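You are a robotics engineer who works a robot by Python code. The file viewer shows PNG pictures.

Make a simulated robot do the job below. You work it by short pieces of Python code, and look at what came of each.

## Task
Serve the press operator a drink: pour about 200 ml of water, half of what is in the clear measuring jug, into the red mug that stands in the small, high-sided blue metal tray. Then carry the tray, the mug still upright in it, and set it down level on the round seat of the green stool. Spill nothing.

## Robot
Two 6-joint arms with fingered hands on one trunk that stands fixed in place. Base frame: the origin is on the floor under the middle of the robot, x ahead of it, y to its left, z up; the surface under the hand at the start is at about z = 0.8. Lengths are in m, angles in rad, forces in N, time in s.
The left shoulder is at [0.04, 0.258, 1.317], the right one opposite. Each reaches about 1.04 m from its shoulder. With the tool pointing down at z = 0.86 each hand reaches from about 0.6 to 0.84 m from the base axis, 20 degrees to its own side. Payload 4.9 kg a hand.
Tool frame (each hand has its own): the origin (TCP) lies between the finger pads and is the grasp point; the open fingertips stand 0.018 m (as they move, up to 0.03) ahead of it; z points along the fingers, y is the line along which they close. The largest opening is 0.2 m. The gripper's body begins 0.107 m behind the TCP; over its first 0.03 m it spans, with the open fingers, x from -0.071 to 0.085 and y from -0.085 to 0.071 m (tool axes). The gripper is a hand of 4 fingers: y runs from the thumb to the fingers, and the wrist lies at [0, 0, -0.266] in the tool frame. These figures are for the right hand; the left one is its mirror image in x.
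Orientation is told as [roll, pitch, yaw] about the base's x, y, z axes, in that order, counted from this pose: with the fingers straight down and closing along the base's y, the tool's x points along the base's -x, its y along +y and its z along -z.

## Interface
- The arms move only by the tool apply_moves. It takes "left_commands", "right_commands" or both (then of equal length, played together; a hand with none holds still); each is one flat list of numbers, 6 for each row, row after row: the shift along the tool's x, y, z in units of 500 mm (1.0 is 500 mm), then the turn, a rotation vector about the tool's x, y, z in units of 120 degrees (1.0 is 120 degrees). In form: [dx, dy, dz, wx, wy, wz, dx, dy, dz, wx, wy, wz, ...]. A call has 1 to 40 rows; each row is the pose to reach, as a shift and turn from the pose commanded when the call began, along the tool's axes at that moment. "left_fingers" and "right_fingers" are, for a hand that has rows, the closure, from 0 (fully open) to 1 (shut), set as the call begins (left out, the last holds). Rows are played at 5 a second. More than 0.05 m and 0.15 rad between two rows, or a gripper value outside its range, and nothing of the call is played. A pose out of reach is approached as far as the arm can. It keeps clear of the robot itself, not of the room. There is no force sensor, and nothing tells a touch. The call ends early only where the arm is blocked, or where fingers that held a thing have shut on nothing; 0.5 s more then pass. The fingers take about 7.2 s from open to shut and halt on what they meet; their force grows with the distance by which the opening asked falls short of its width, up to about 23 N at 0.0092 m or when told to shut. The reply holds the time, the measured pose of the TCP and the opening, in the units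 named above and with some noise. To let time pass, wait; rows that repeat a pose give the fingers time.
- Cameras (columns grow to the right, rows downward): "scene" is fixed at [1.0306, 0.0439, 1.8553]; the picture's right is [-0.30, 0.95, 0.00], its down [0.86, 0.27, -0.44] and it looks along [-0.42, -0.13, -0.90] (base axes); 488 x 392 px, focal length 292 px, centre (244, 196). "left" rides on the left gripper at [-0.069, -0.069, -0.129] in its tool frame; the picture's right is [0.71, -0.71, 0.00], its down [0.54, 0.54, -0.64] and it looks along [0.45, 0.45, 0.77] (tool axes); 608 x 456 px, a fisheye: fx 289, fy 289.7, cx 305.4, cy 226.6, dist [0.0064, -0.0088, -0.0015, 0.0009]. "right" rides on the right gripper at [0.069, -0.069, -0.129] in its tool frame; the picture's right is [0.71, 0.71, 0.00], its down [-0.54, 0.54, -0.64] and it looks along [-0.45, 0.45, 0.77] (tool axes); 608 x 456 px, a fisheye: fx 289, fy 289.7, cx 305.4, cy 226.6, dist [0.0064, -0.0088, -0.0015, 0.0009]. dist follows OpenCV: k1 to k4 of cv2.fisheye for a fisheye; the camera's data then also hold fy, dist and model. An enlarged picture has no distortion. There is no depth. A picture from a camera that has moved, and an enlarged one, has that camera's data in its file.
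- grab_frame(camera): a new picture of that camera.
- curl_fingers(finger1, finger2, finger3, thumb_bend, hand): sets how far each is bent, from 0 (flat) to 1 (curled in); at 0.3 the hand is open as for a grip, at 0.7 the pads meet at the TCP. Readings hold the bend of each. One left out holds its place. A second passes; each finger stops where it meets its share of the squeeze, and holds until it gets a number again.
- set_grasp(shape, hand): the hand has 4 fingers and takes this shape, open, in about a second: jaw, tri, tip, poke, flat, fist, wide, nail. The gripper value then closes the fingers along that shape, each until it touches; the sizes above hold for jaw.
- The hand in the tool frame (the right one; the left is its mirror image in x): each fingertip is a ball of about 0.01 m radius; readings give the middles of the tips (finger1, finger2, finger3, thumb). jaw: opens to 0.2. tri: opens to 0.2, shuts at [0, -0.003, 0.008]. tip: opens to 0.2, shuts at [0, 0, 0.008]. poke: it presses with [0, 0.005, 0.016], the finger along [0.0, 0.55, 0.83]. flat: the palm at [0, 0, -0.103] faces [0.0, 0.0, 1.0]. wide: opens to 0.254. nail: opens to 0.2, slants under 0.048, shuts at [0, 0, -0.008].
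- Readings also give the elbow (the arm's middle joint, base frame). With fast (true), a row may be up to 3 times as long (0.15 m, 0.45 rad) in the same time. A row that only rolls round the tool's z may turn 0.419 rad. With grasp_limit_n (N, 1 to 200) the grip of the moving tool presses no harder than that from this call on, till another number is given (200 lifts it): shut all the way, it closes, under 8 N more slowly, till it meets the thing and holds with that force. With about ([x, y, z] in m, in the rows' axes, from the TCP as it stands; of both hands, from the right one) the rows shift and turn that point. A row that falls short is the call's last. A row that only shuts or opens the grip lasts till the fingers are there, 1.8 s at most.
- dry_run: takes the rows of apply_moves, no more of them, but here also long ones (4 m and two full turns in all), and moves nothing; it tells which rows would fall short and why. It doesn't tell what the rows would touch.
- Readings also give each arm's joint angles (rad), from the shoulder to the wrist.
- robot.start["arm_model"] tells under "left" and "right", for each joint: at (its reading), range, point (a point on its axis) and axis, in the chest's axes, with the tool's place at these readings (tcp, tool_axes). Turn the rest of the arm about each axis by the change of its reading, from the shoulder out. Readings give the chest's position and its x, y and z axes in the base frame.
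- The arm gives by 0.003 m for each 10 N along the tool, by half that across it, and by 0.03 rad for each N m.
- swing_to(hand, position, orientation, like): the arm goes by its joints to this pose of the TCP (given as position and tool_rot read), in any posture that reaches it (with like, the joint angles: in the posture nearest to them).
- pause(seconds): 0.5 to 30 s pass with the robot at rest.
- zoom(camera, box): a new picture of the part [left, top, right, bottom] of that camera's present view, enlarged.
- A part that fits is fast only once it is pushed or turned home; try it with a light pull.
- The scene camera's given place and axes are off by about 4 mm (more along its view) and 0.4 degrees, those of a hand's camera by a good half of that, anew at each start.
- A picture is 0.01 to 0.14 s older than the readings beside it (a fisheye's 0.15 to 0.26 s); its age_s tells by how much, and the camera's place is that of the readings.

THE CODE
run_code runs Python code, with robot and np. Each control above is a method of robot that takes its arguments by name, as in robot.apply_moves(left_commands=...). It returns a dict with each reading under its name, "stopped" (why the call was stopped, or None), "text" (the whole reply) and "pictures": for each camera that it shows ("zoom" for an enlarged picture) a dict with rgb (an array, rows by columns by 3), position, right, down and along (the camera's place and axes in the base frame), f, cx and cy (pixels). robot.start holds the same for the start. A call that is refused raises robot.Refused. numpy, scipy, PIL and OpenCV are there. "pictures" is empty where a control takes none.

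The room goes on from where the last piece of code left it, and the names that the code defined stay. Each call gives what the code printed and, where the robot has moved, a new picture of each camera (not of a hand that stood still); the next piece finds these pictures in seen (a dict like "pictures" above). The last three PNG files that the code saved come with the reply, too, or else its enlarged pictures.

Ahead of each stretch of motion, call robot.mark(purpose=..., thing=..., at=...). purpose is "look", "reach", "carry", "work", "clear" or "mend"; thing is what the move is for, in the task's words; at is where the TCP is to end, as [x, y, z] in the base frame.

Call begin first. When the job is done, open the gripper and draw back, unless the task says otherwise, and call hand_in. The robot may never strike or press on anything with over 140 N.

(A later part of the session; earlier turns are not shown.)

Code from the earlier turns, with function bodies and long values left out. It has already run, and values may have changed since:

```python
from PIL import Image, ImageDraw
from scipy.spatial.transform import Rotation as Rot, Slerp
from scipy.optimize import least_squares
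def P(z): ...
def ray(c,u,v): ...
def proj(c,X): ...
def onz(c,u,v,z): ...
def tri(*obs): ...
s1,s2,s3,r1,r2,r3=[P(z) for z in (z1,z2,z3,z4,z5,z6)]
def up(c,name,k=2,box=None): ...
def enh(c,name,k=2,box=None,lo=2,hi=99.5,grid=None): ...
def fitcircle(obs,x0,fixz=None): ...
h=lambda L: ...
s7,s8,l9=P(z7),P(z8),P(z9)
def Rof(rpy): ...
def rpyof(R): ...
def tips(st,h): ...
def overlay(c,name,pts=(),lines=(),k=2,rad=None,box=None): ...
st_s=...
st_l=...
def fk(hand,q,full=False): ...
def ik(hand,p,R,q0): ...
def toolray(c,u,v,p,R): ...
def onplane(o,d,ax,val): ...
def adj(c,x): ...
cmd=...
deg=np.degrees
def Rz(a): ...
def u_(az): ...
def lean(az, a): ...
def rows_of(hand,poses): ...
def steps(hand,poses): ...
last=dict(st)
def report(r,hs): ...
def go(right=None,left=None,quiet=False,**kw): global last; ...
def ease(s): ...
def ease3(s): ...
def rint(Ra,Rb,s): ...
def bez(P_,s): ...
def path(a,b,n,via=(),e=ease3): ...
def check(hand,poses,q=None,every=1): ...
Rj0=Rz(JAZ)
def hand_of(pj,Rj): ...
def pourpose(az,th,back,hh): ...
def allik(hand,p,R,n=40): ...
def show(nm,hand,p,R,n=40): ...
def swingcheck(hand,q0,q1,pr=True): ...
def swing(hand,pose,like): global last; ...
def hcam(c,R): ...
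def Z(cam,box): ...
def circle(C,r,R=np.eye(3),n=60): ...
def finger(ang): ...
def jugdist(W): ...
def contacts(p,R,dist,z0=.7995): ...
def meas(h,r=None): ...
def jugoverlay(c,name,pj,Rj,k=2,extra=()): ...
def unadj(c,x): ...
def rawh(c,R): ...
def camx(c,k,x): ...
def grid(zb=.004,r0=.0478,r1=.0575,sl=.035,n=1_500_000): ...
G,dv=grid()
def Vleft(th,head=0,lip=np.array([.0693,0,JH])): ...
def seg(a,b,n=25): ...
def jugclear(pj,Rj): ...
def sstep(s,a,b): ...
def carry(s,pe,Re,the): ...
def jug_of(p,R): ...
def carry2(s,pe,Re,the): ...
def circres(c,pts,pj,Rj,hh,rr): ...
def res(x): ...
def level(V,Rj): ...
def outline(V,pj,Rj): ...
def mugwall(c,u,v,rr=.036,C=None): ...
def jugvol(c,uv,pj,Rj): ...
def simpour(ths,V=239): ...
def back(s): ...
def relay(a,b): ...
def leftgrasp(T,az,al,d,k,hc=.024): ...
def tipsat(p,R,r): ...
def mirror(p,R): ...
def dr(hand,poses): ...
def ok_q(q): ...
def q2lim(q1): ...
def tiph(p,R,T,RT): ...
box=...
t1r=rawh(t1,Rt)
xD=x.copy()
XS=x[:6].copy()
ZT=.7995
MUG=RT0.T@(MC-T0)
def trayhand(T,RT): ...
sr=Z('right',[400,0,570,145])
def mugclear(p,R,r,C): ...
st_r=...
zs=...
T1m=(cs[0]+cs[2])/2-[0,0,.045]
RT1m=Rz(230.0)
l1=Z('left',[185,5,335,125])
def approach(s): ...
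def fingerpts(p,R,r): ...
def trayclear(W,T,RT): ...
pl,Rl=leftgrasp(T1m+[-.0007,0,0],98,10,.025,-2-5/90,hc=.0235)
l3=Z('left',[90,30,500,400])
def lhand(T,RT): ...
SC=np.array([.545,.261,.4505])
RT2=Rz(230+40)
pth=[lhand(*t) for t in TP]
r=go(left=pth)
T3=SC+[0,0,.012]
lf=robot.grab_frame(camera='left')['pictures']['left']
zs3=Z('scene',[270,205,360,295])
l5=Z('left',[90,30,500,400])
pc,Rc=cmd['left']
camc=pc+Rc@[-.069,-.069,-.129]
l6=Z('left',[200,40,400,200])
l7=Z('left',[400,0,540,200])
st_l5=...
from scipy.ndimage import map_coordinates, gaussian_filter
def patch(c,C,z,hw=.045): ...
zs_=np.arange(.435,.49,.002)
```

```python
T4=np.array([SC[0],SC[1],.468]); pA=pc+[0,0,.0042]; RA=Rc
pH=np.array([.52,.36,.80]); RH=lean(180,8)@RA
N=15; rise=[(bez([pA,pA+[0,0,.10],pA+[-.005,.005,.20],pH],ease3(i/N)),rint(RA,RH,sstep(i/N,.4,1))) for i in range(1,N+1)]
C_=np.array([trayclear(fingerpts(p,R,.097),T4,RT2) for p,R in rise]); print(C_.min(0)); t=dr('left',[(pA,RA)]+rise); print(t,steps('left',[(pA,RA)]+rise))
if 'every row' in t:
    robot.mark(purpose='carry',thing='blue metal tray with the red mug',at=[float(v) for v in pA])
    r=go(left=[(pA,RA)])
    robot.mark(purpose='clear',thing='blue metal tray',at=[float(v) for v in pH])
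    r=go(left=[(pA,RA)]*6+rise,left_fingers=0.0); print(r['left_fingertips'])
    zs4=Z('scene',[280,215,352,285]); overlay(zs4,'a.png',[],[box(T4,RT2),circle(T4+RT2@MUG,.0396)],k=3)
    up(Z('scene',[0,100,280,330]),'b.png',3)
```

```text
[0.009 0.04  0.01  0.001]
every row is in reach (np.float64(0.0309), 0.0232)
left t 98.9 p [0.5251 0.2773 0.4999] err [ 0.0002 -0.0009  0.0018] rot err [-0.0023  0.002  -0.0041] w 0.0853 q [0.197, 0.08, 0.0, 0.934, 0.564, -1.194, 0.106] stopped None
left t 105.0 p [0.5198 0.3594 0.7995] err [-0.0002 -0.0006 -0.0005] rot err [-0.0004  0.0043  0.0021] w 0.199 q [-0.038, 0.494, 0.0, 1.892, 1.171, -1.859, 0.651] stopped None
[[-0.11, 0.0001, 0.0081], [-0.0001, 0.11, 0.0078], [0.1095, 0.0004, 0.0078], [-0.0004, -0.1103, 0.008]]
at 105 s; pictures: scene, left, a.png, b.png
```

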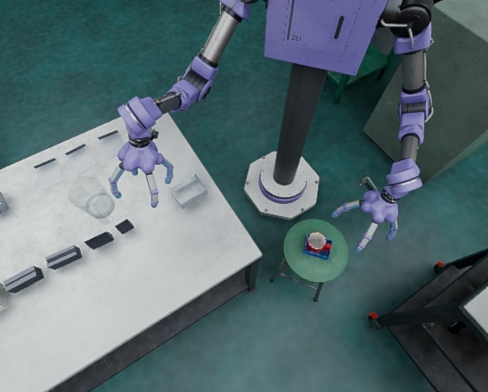

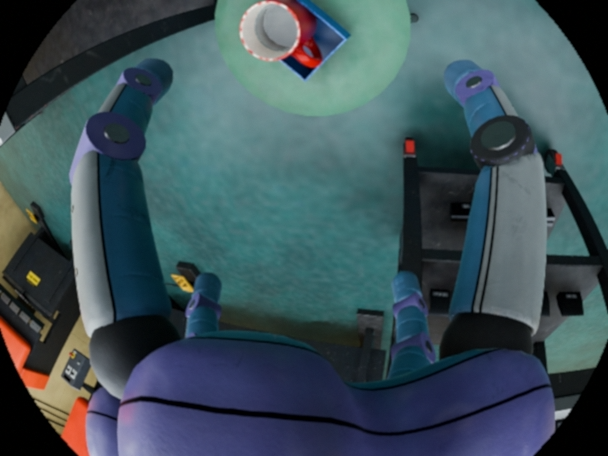

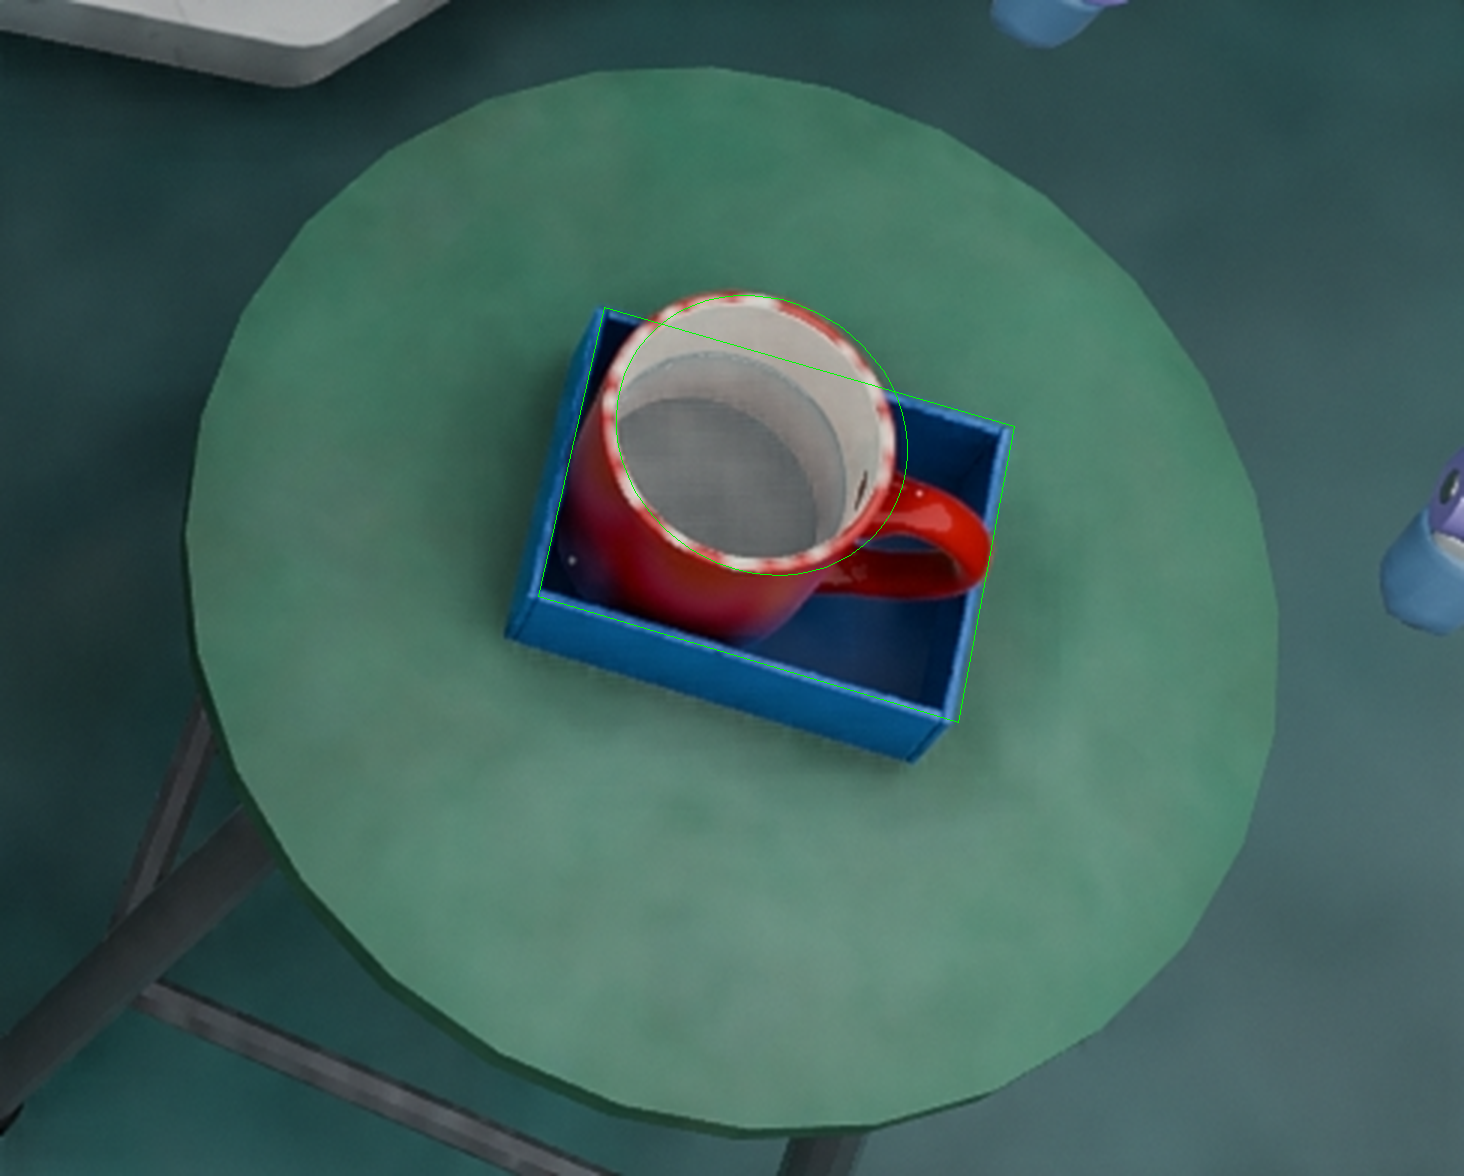

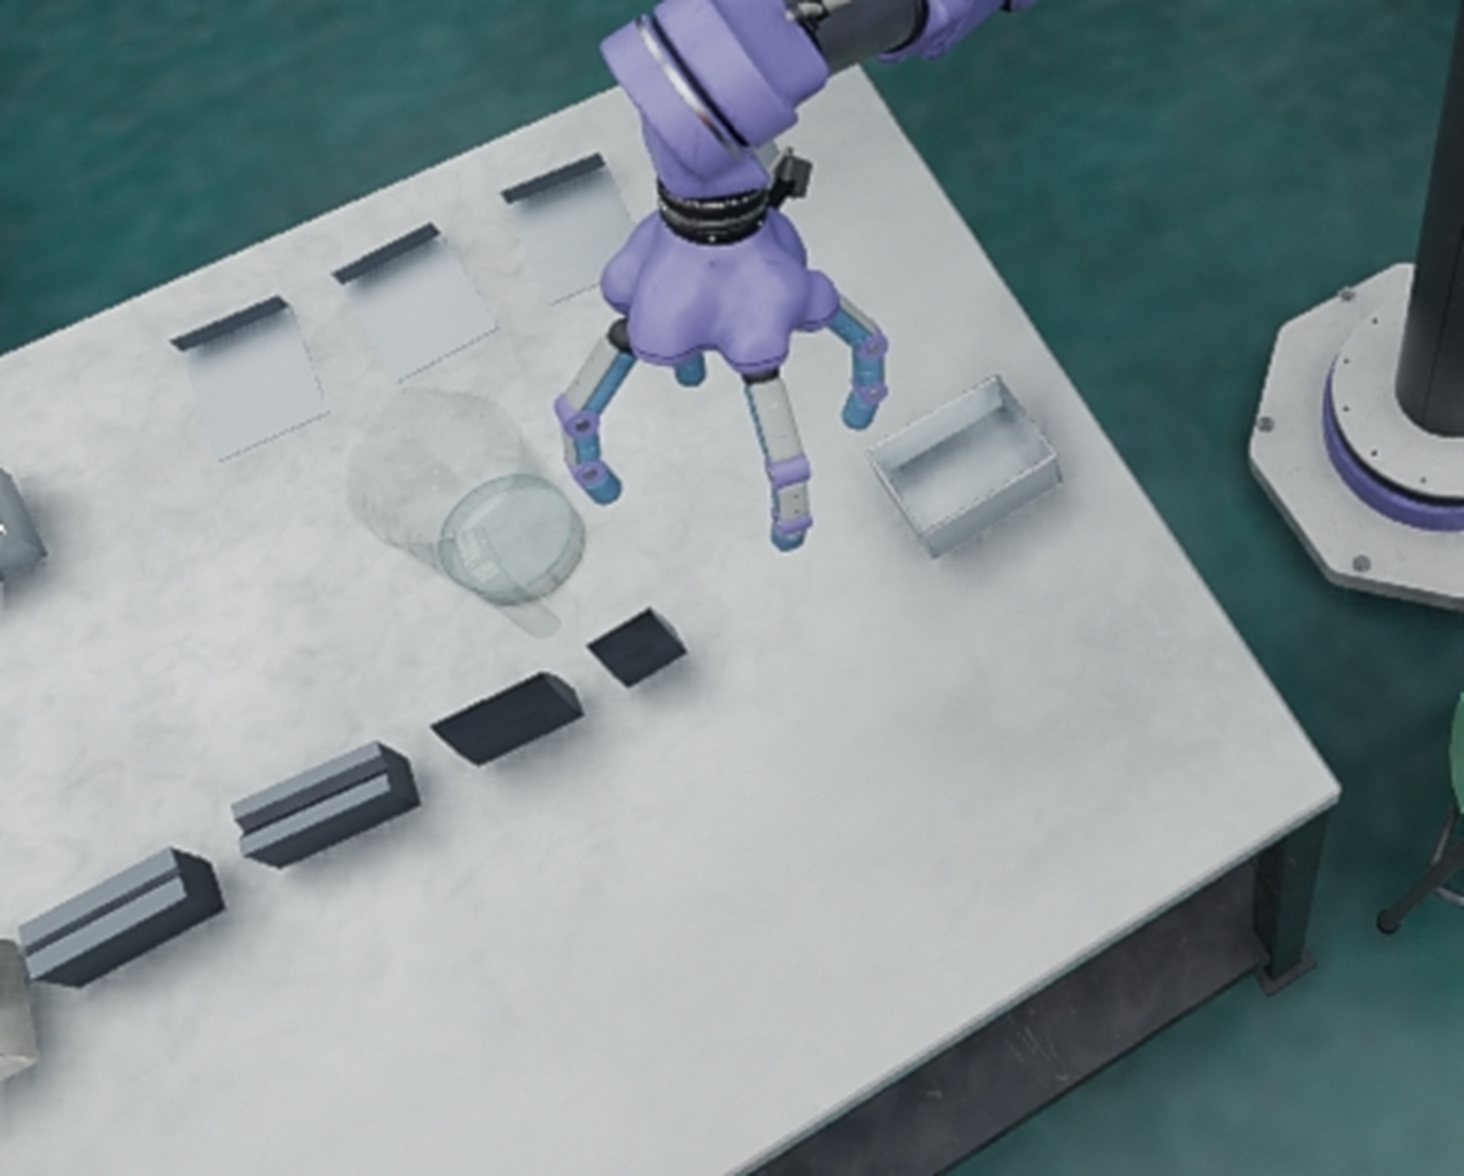

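```python
l8=Z('left',[230,0,355,90]); overlay(l8,'a.png',[],[box(T4,RT2),circle(T4+RT2@MUG,.0396)])
zj=Z('scene',[70,180,125,230]); JF=np.array([.7528,-.6365,ZT])
overlay(zj,'b.png',[],[circle(JF+[0,0,.002],.0503),outline(200,JF,Rj0)],k=3)
wr=h([(405,938),(430,897),(470,884),(530,881),(590,895),(628,948),(610,992),(570,1014),(520,1017),(460,1002),(420,973)])
print(fitcircle([(camx(t1r,6,xD),wr)],[.752,-.637,.83,.05],.83), [(hh,round((G[:,2]<hh).sum()*dv)) for hh in(.029,.0305,.032)])
```

```text
(array([ 0.7497, -0.6364,  0.83  ,  0.0498]), np.float64(0.001162460830053886)) [(0.029, 189), (0.0305, 200), (0.032, 212)]
at 105 s; pictures: a.png, b.png
```

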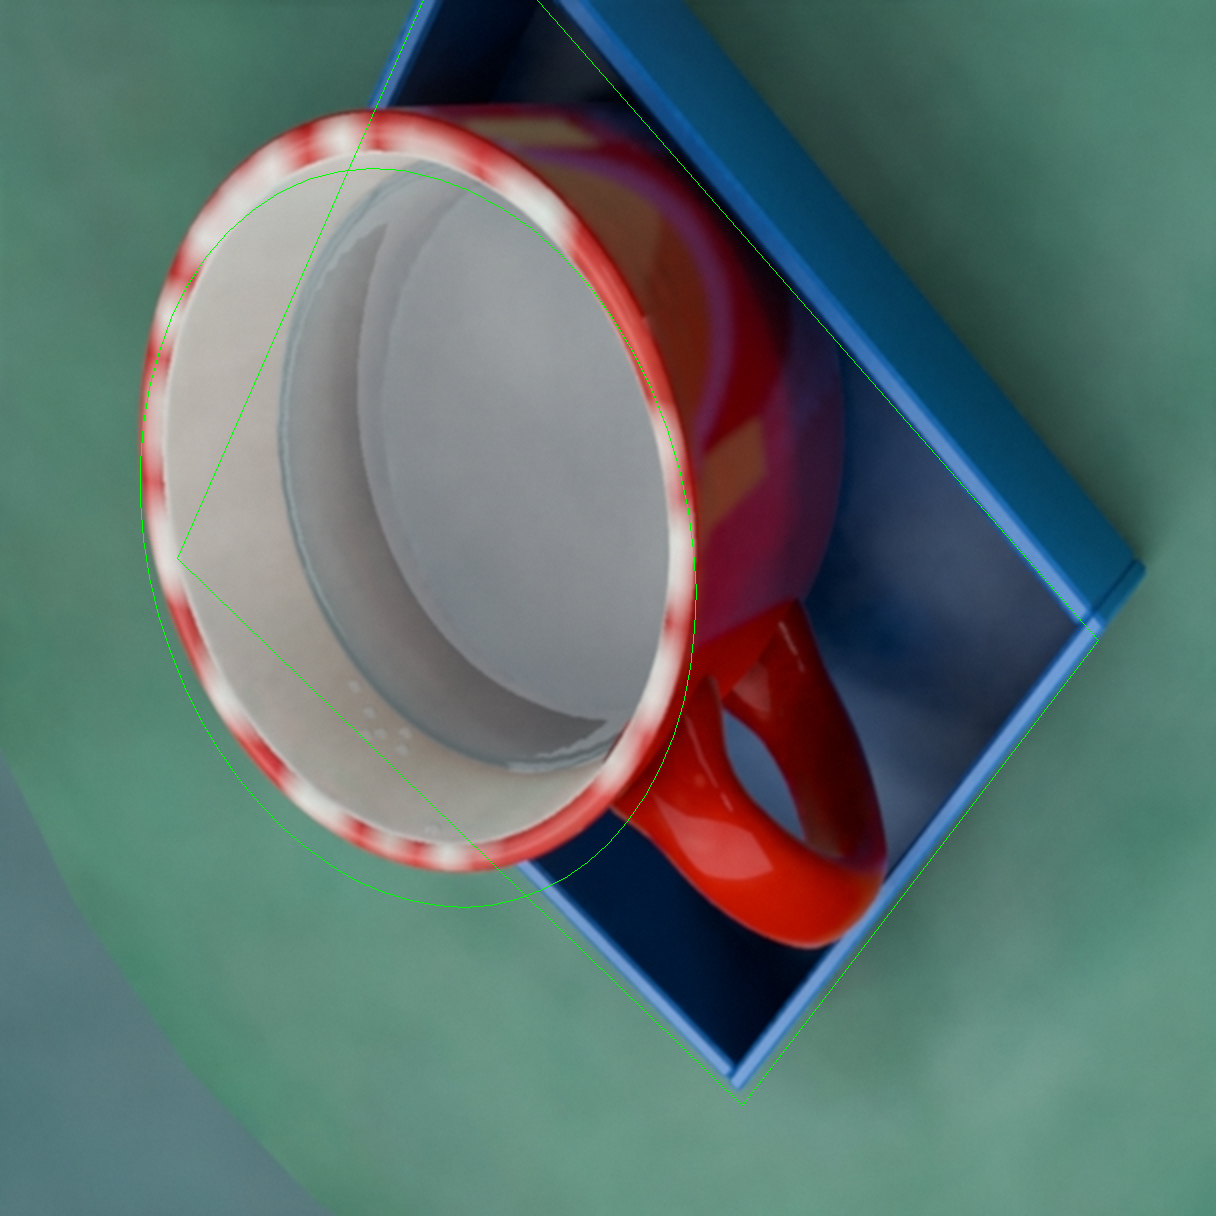

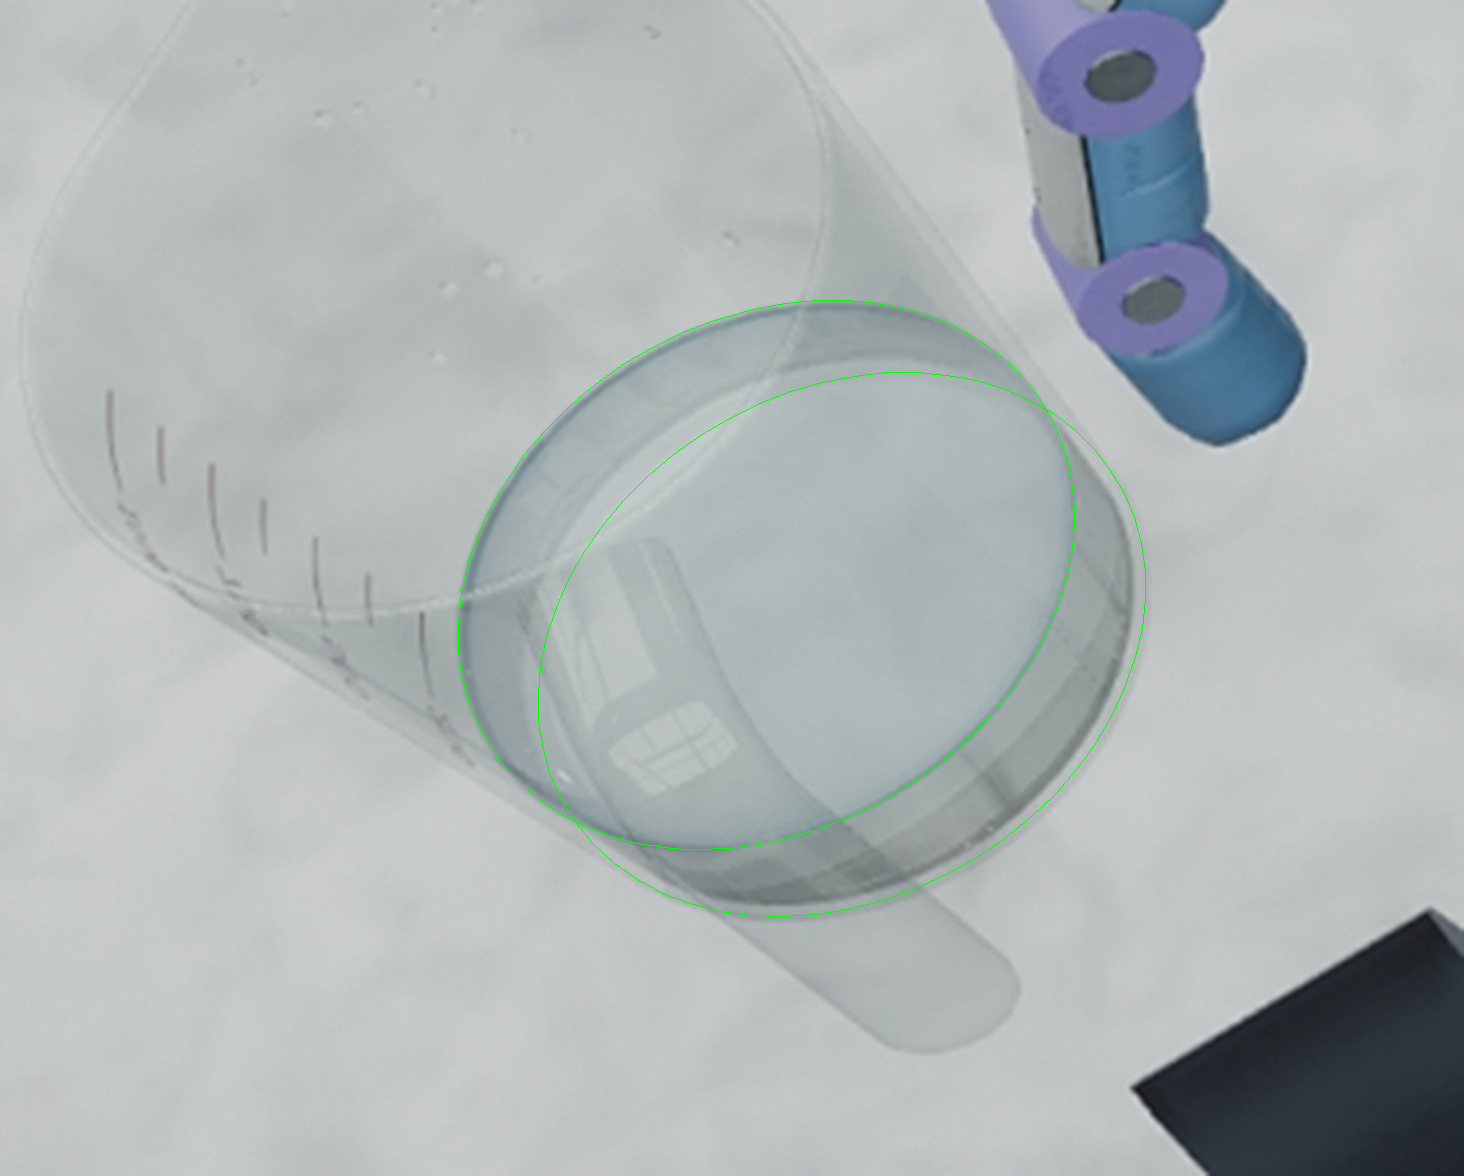

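```python
def fittray(obs,rims,T,RT):
    def f(x):
        R=Rot.from_rotvec(x[3:6]).as_matrix()@RT; p=T+x[:3]; r=list(x[6:9]/.002)
        for k,(c,L) in enumerate(obs):
            for X,uv in L:
                o,d=ray(c,*uv); r+=list(np.cross(d,p+R@np.array(X)+k*x[6:9]-o)/.0005)
        for k,(c,pts) in enumerate(rims): r+=list(circres(c,pts,p+R@(MUG+[x[9],x[10],0])+k*x[6:9],R,0,.0396)/.0005)
        return r
    s=least_squares(f,np.zeros(11)); R=Rot.from_rotvec(s.x[3:6]).as_matrix()
    print('shift',s.x[:3],'lean (s,w) deg',deg(RT.T@R[:,2])[:2],'cam',s.x[6:9],'mug',s.x[9:],np.sqrt(np.mean(s.fun**2)))
a_,b_=.0594,.0445; t3_=lambda L:[(u/3,v/3) for u,v in L]
fittray([(zs4,list(zip([(a_,-b_,.045),(-a_,-b_,.045),(-a_,b_,.045),(a_,b_,.045),(a_,b_,0),(-a_,b_,0)],t3_([(595,309),(1011,427),(955,721),(528,592),(504,635),(912,763)])))),
         (l8,list(zip([(-a_,-b_,.045),(-a_,b_,.045),(-a_,-b_,0)],h([(1104,626),(737,1090),(1146,568)]))))],
        [(zs4,t3_([(735,290),(650,318),(603,410),(632,505),(700,560),(770,572),(850,543),(896,445),(875,370),(815,312)])),
         (l8,h([(360,109),(230,172),(155,325),(143,480),(205,710),(320,830),(460,871),(600,815),(697,560),(660,350),(540,180)]))],T4,RT2)
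fittray([(zs,list(zip([(a_,b_,.045),(-a_,b_,.045),(-a_,-b_,.045),(-a_,b_,0),(-a_,-b_,0)],t3_([(257,543),(559,1021),(932,785),(566,1075),(925,846)])))),
         (l1,list(zip([(a_,-b_,.045),(-a_,-b_,.045),(-a_,b_,.045),(a_,-b_,0),(-a_,-b_,0)],h([(501,266),(1003,846),(741,1124),(605,219),(1053,766)]))))],
        [(zs,t3_([(548,319),(410,370),(343,510),(400,645),(540,703),(680,650),(746,510),(690,378)])),
         (l1,h([(375,505),(280,548),(232,680),(275,850),(400,978),(520,1017),(625,978),(668,840),(625,680),(510,553)]))],T1m,RT1m)
```

```text
shift [ 0.001  -0.0011  0.0012] lean (s,w) deg [ 1.5574 -0.3451] cam [-0.0039  0.0009 -0.0005] mug [-0.0002 -0.0001] 0.8809764322158875
shift [ 0.0005  0.     -0.0006] lean (s,w) deg [ 0.8627 -0.6133] cam [-0.0014  0.0006 -0.0002] mug [-0.0006 -0.    ] 0.6474652330757338
at 105 s; pictures: none, as the robot has not moved
```

Request:
hand_in()

```text
Handed in.
```

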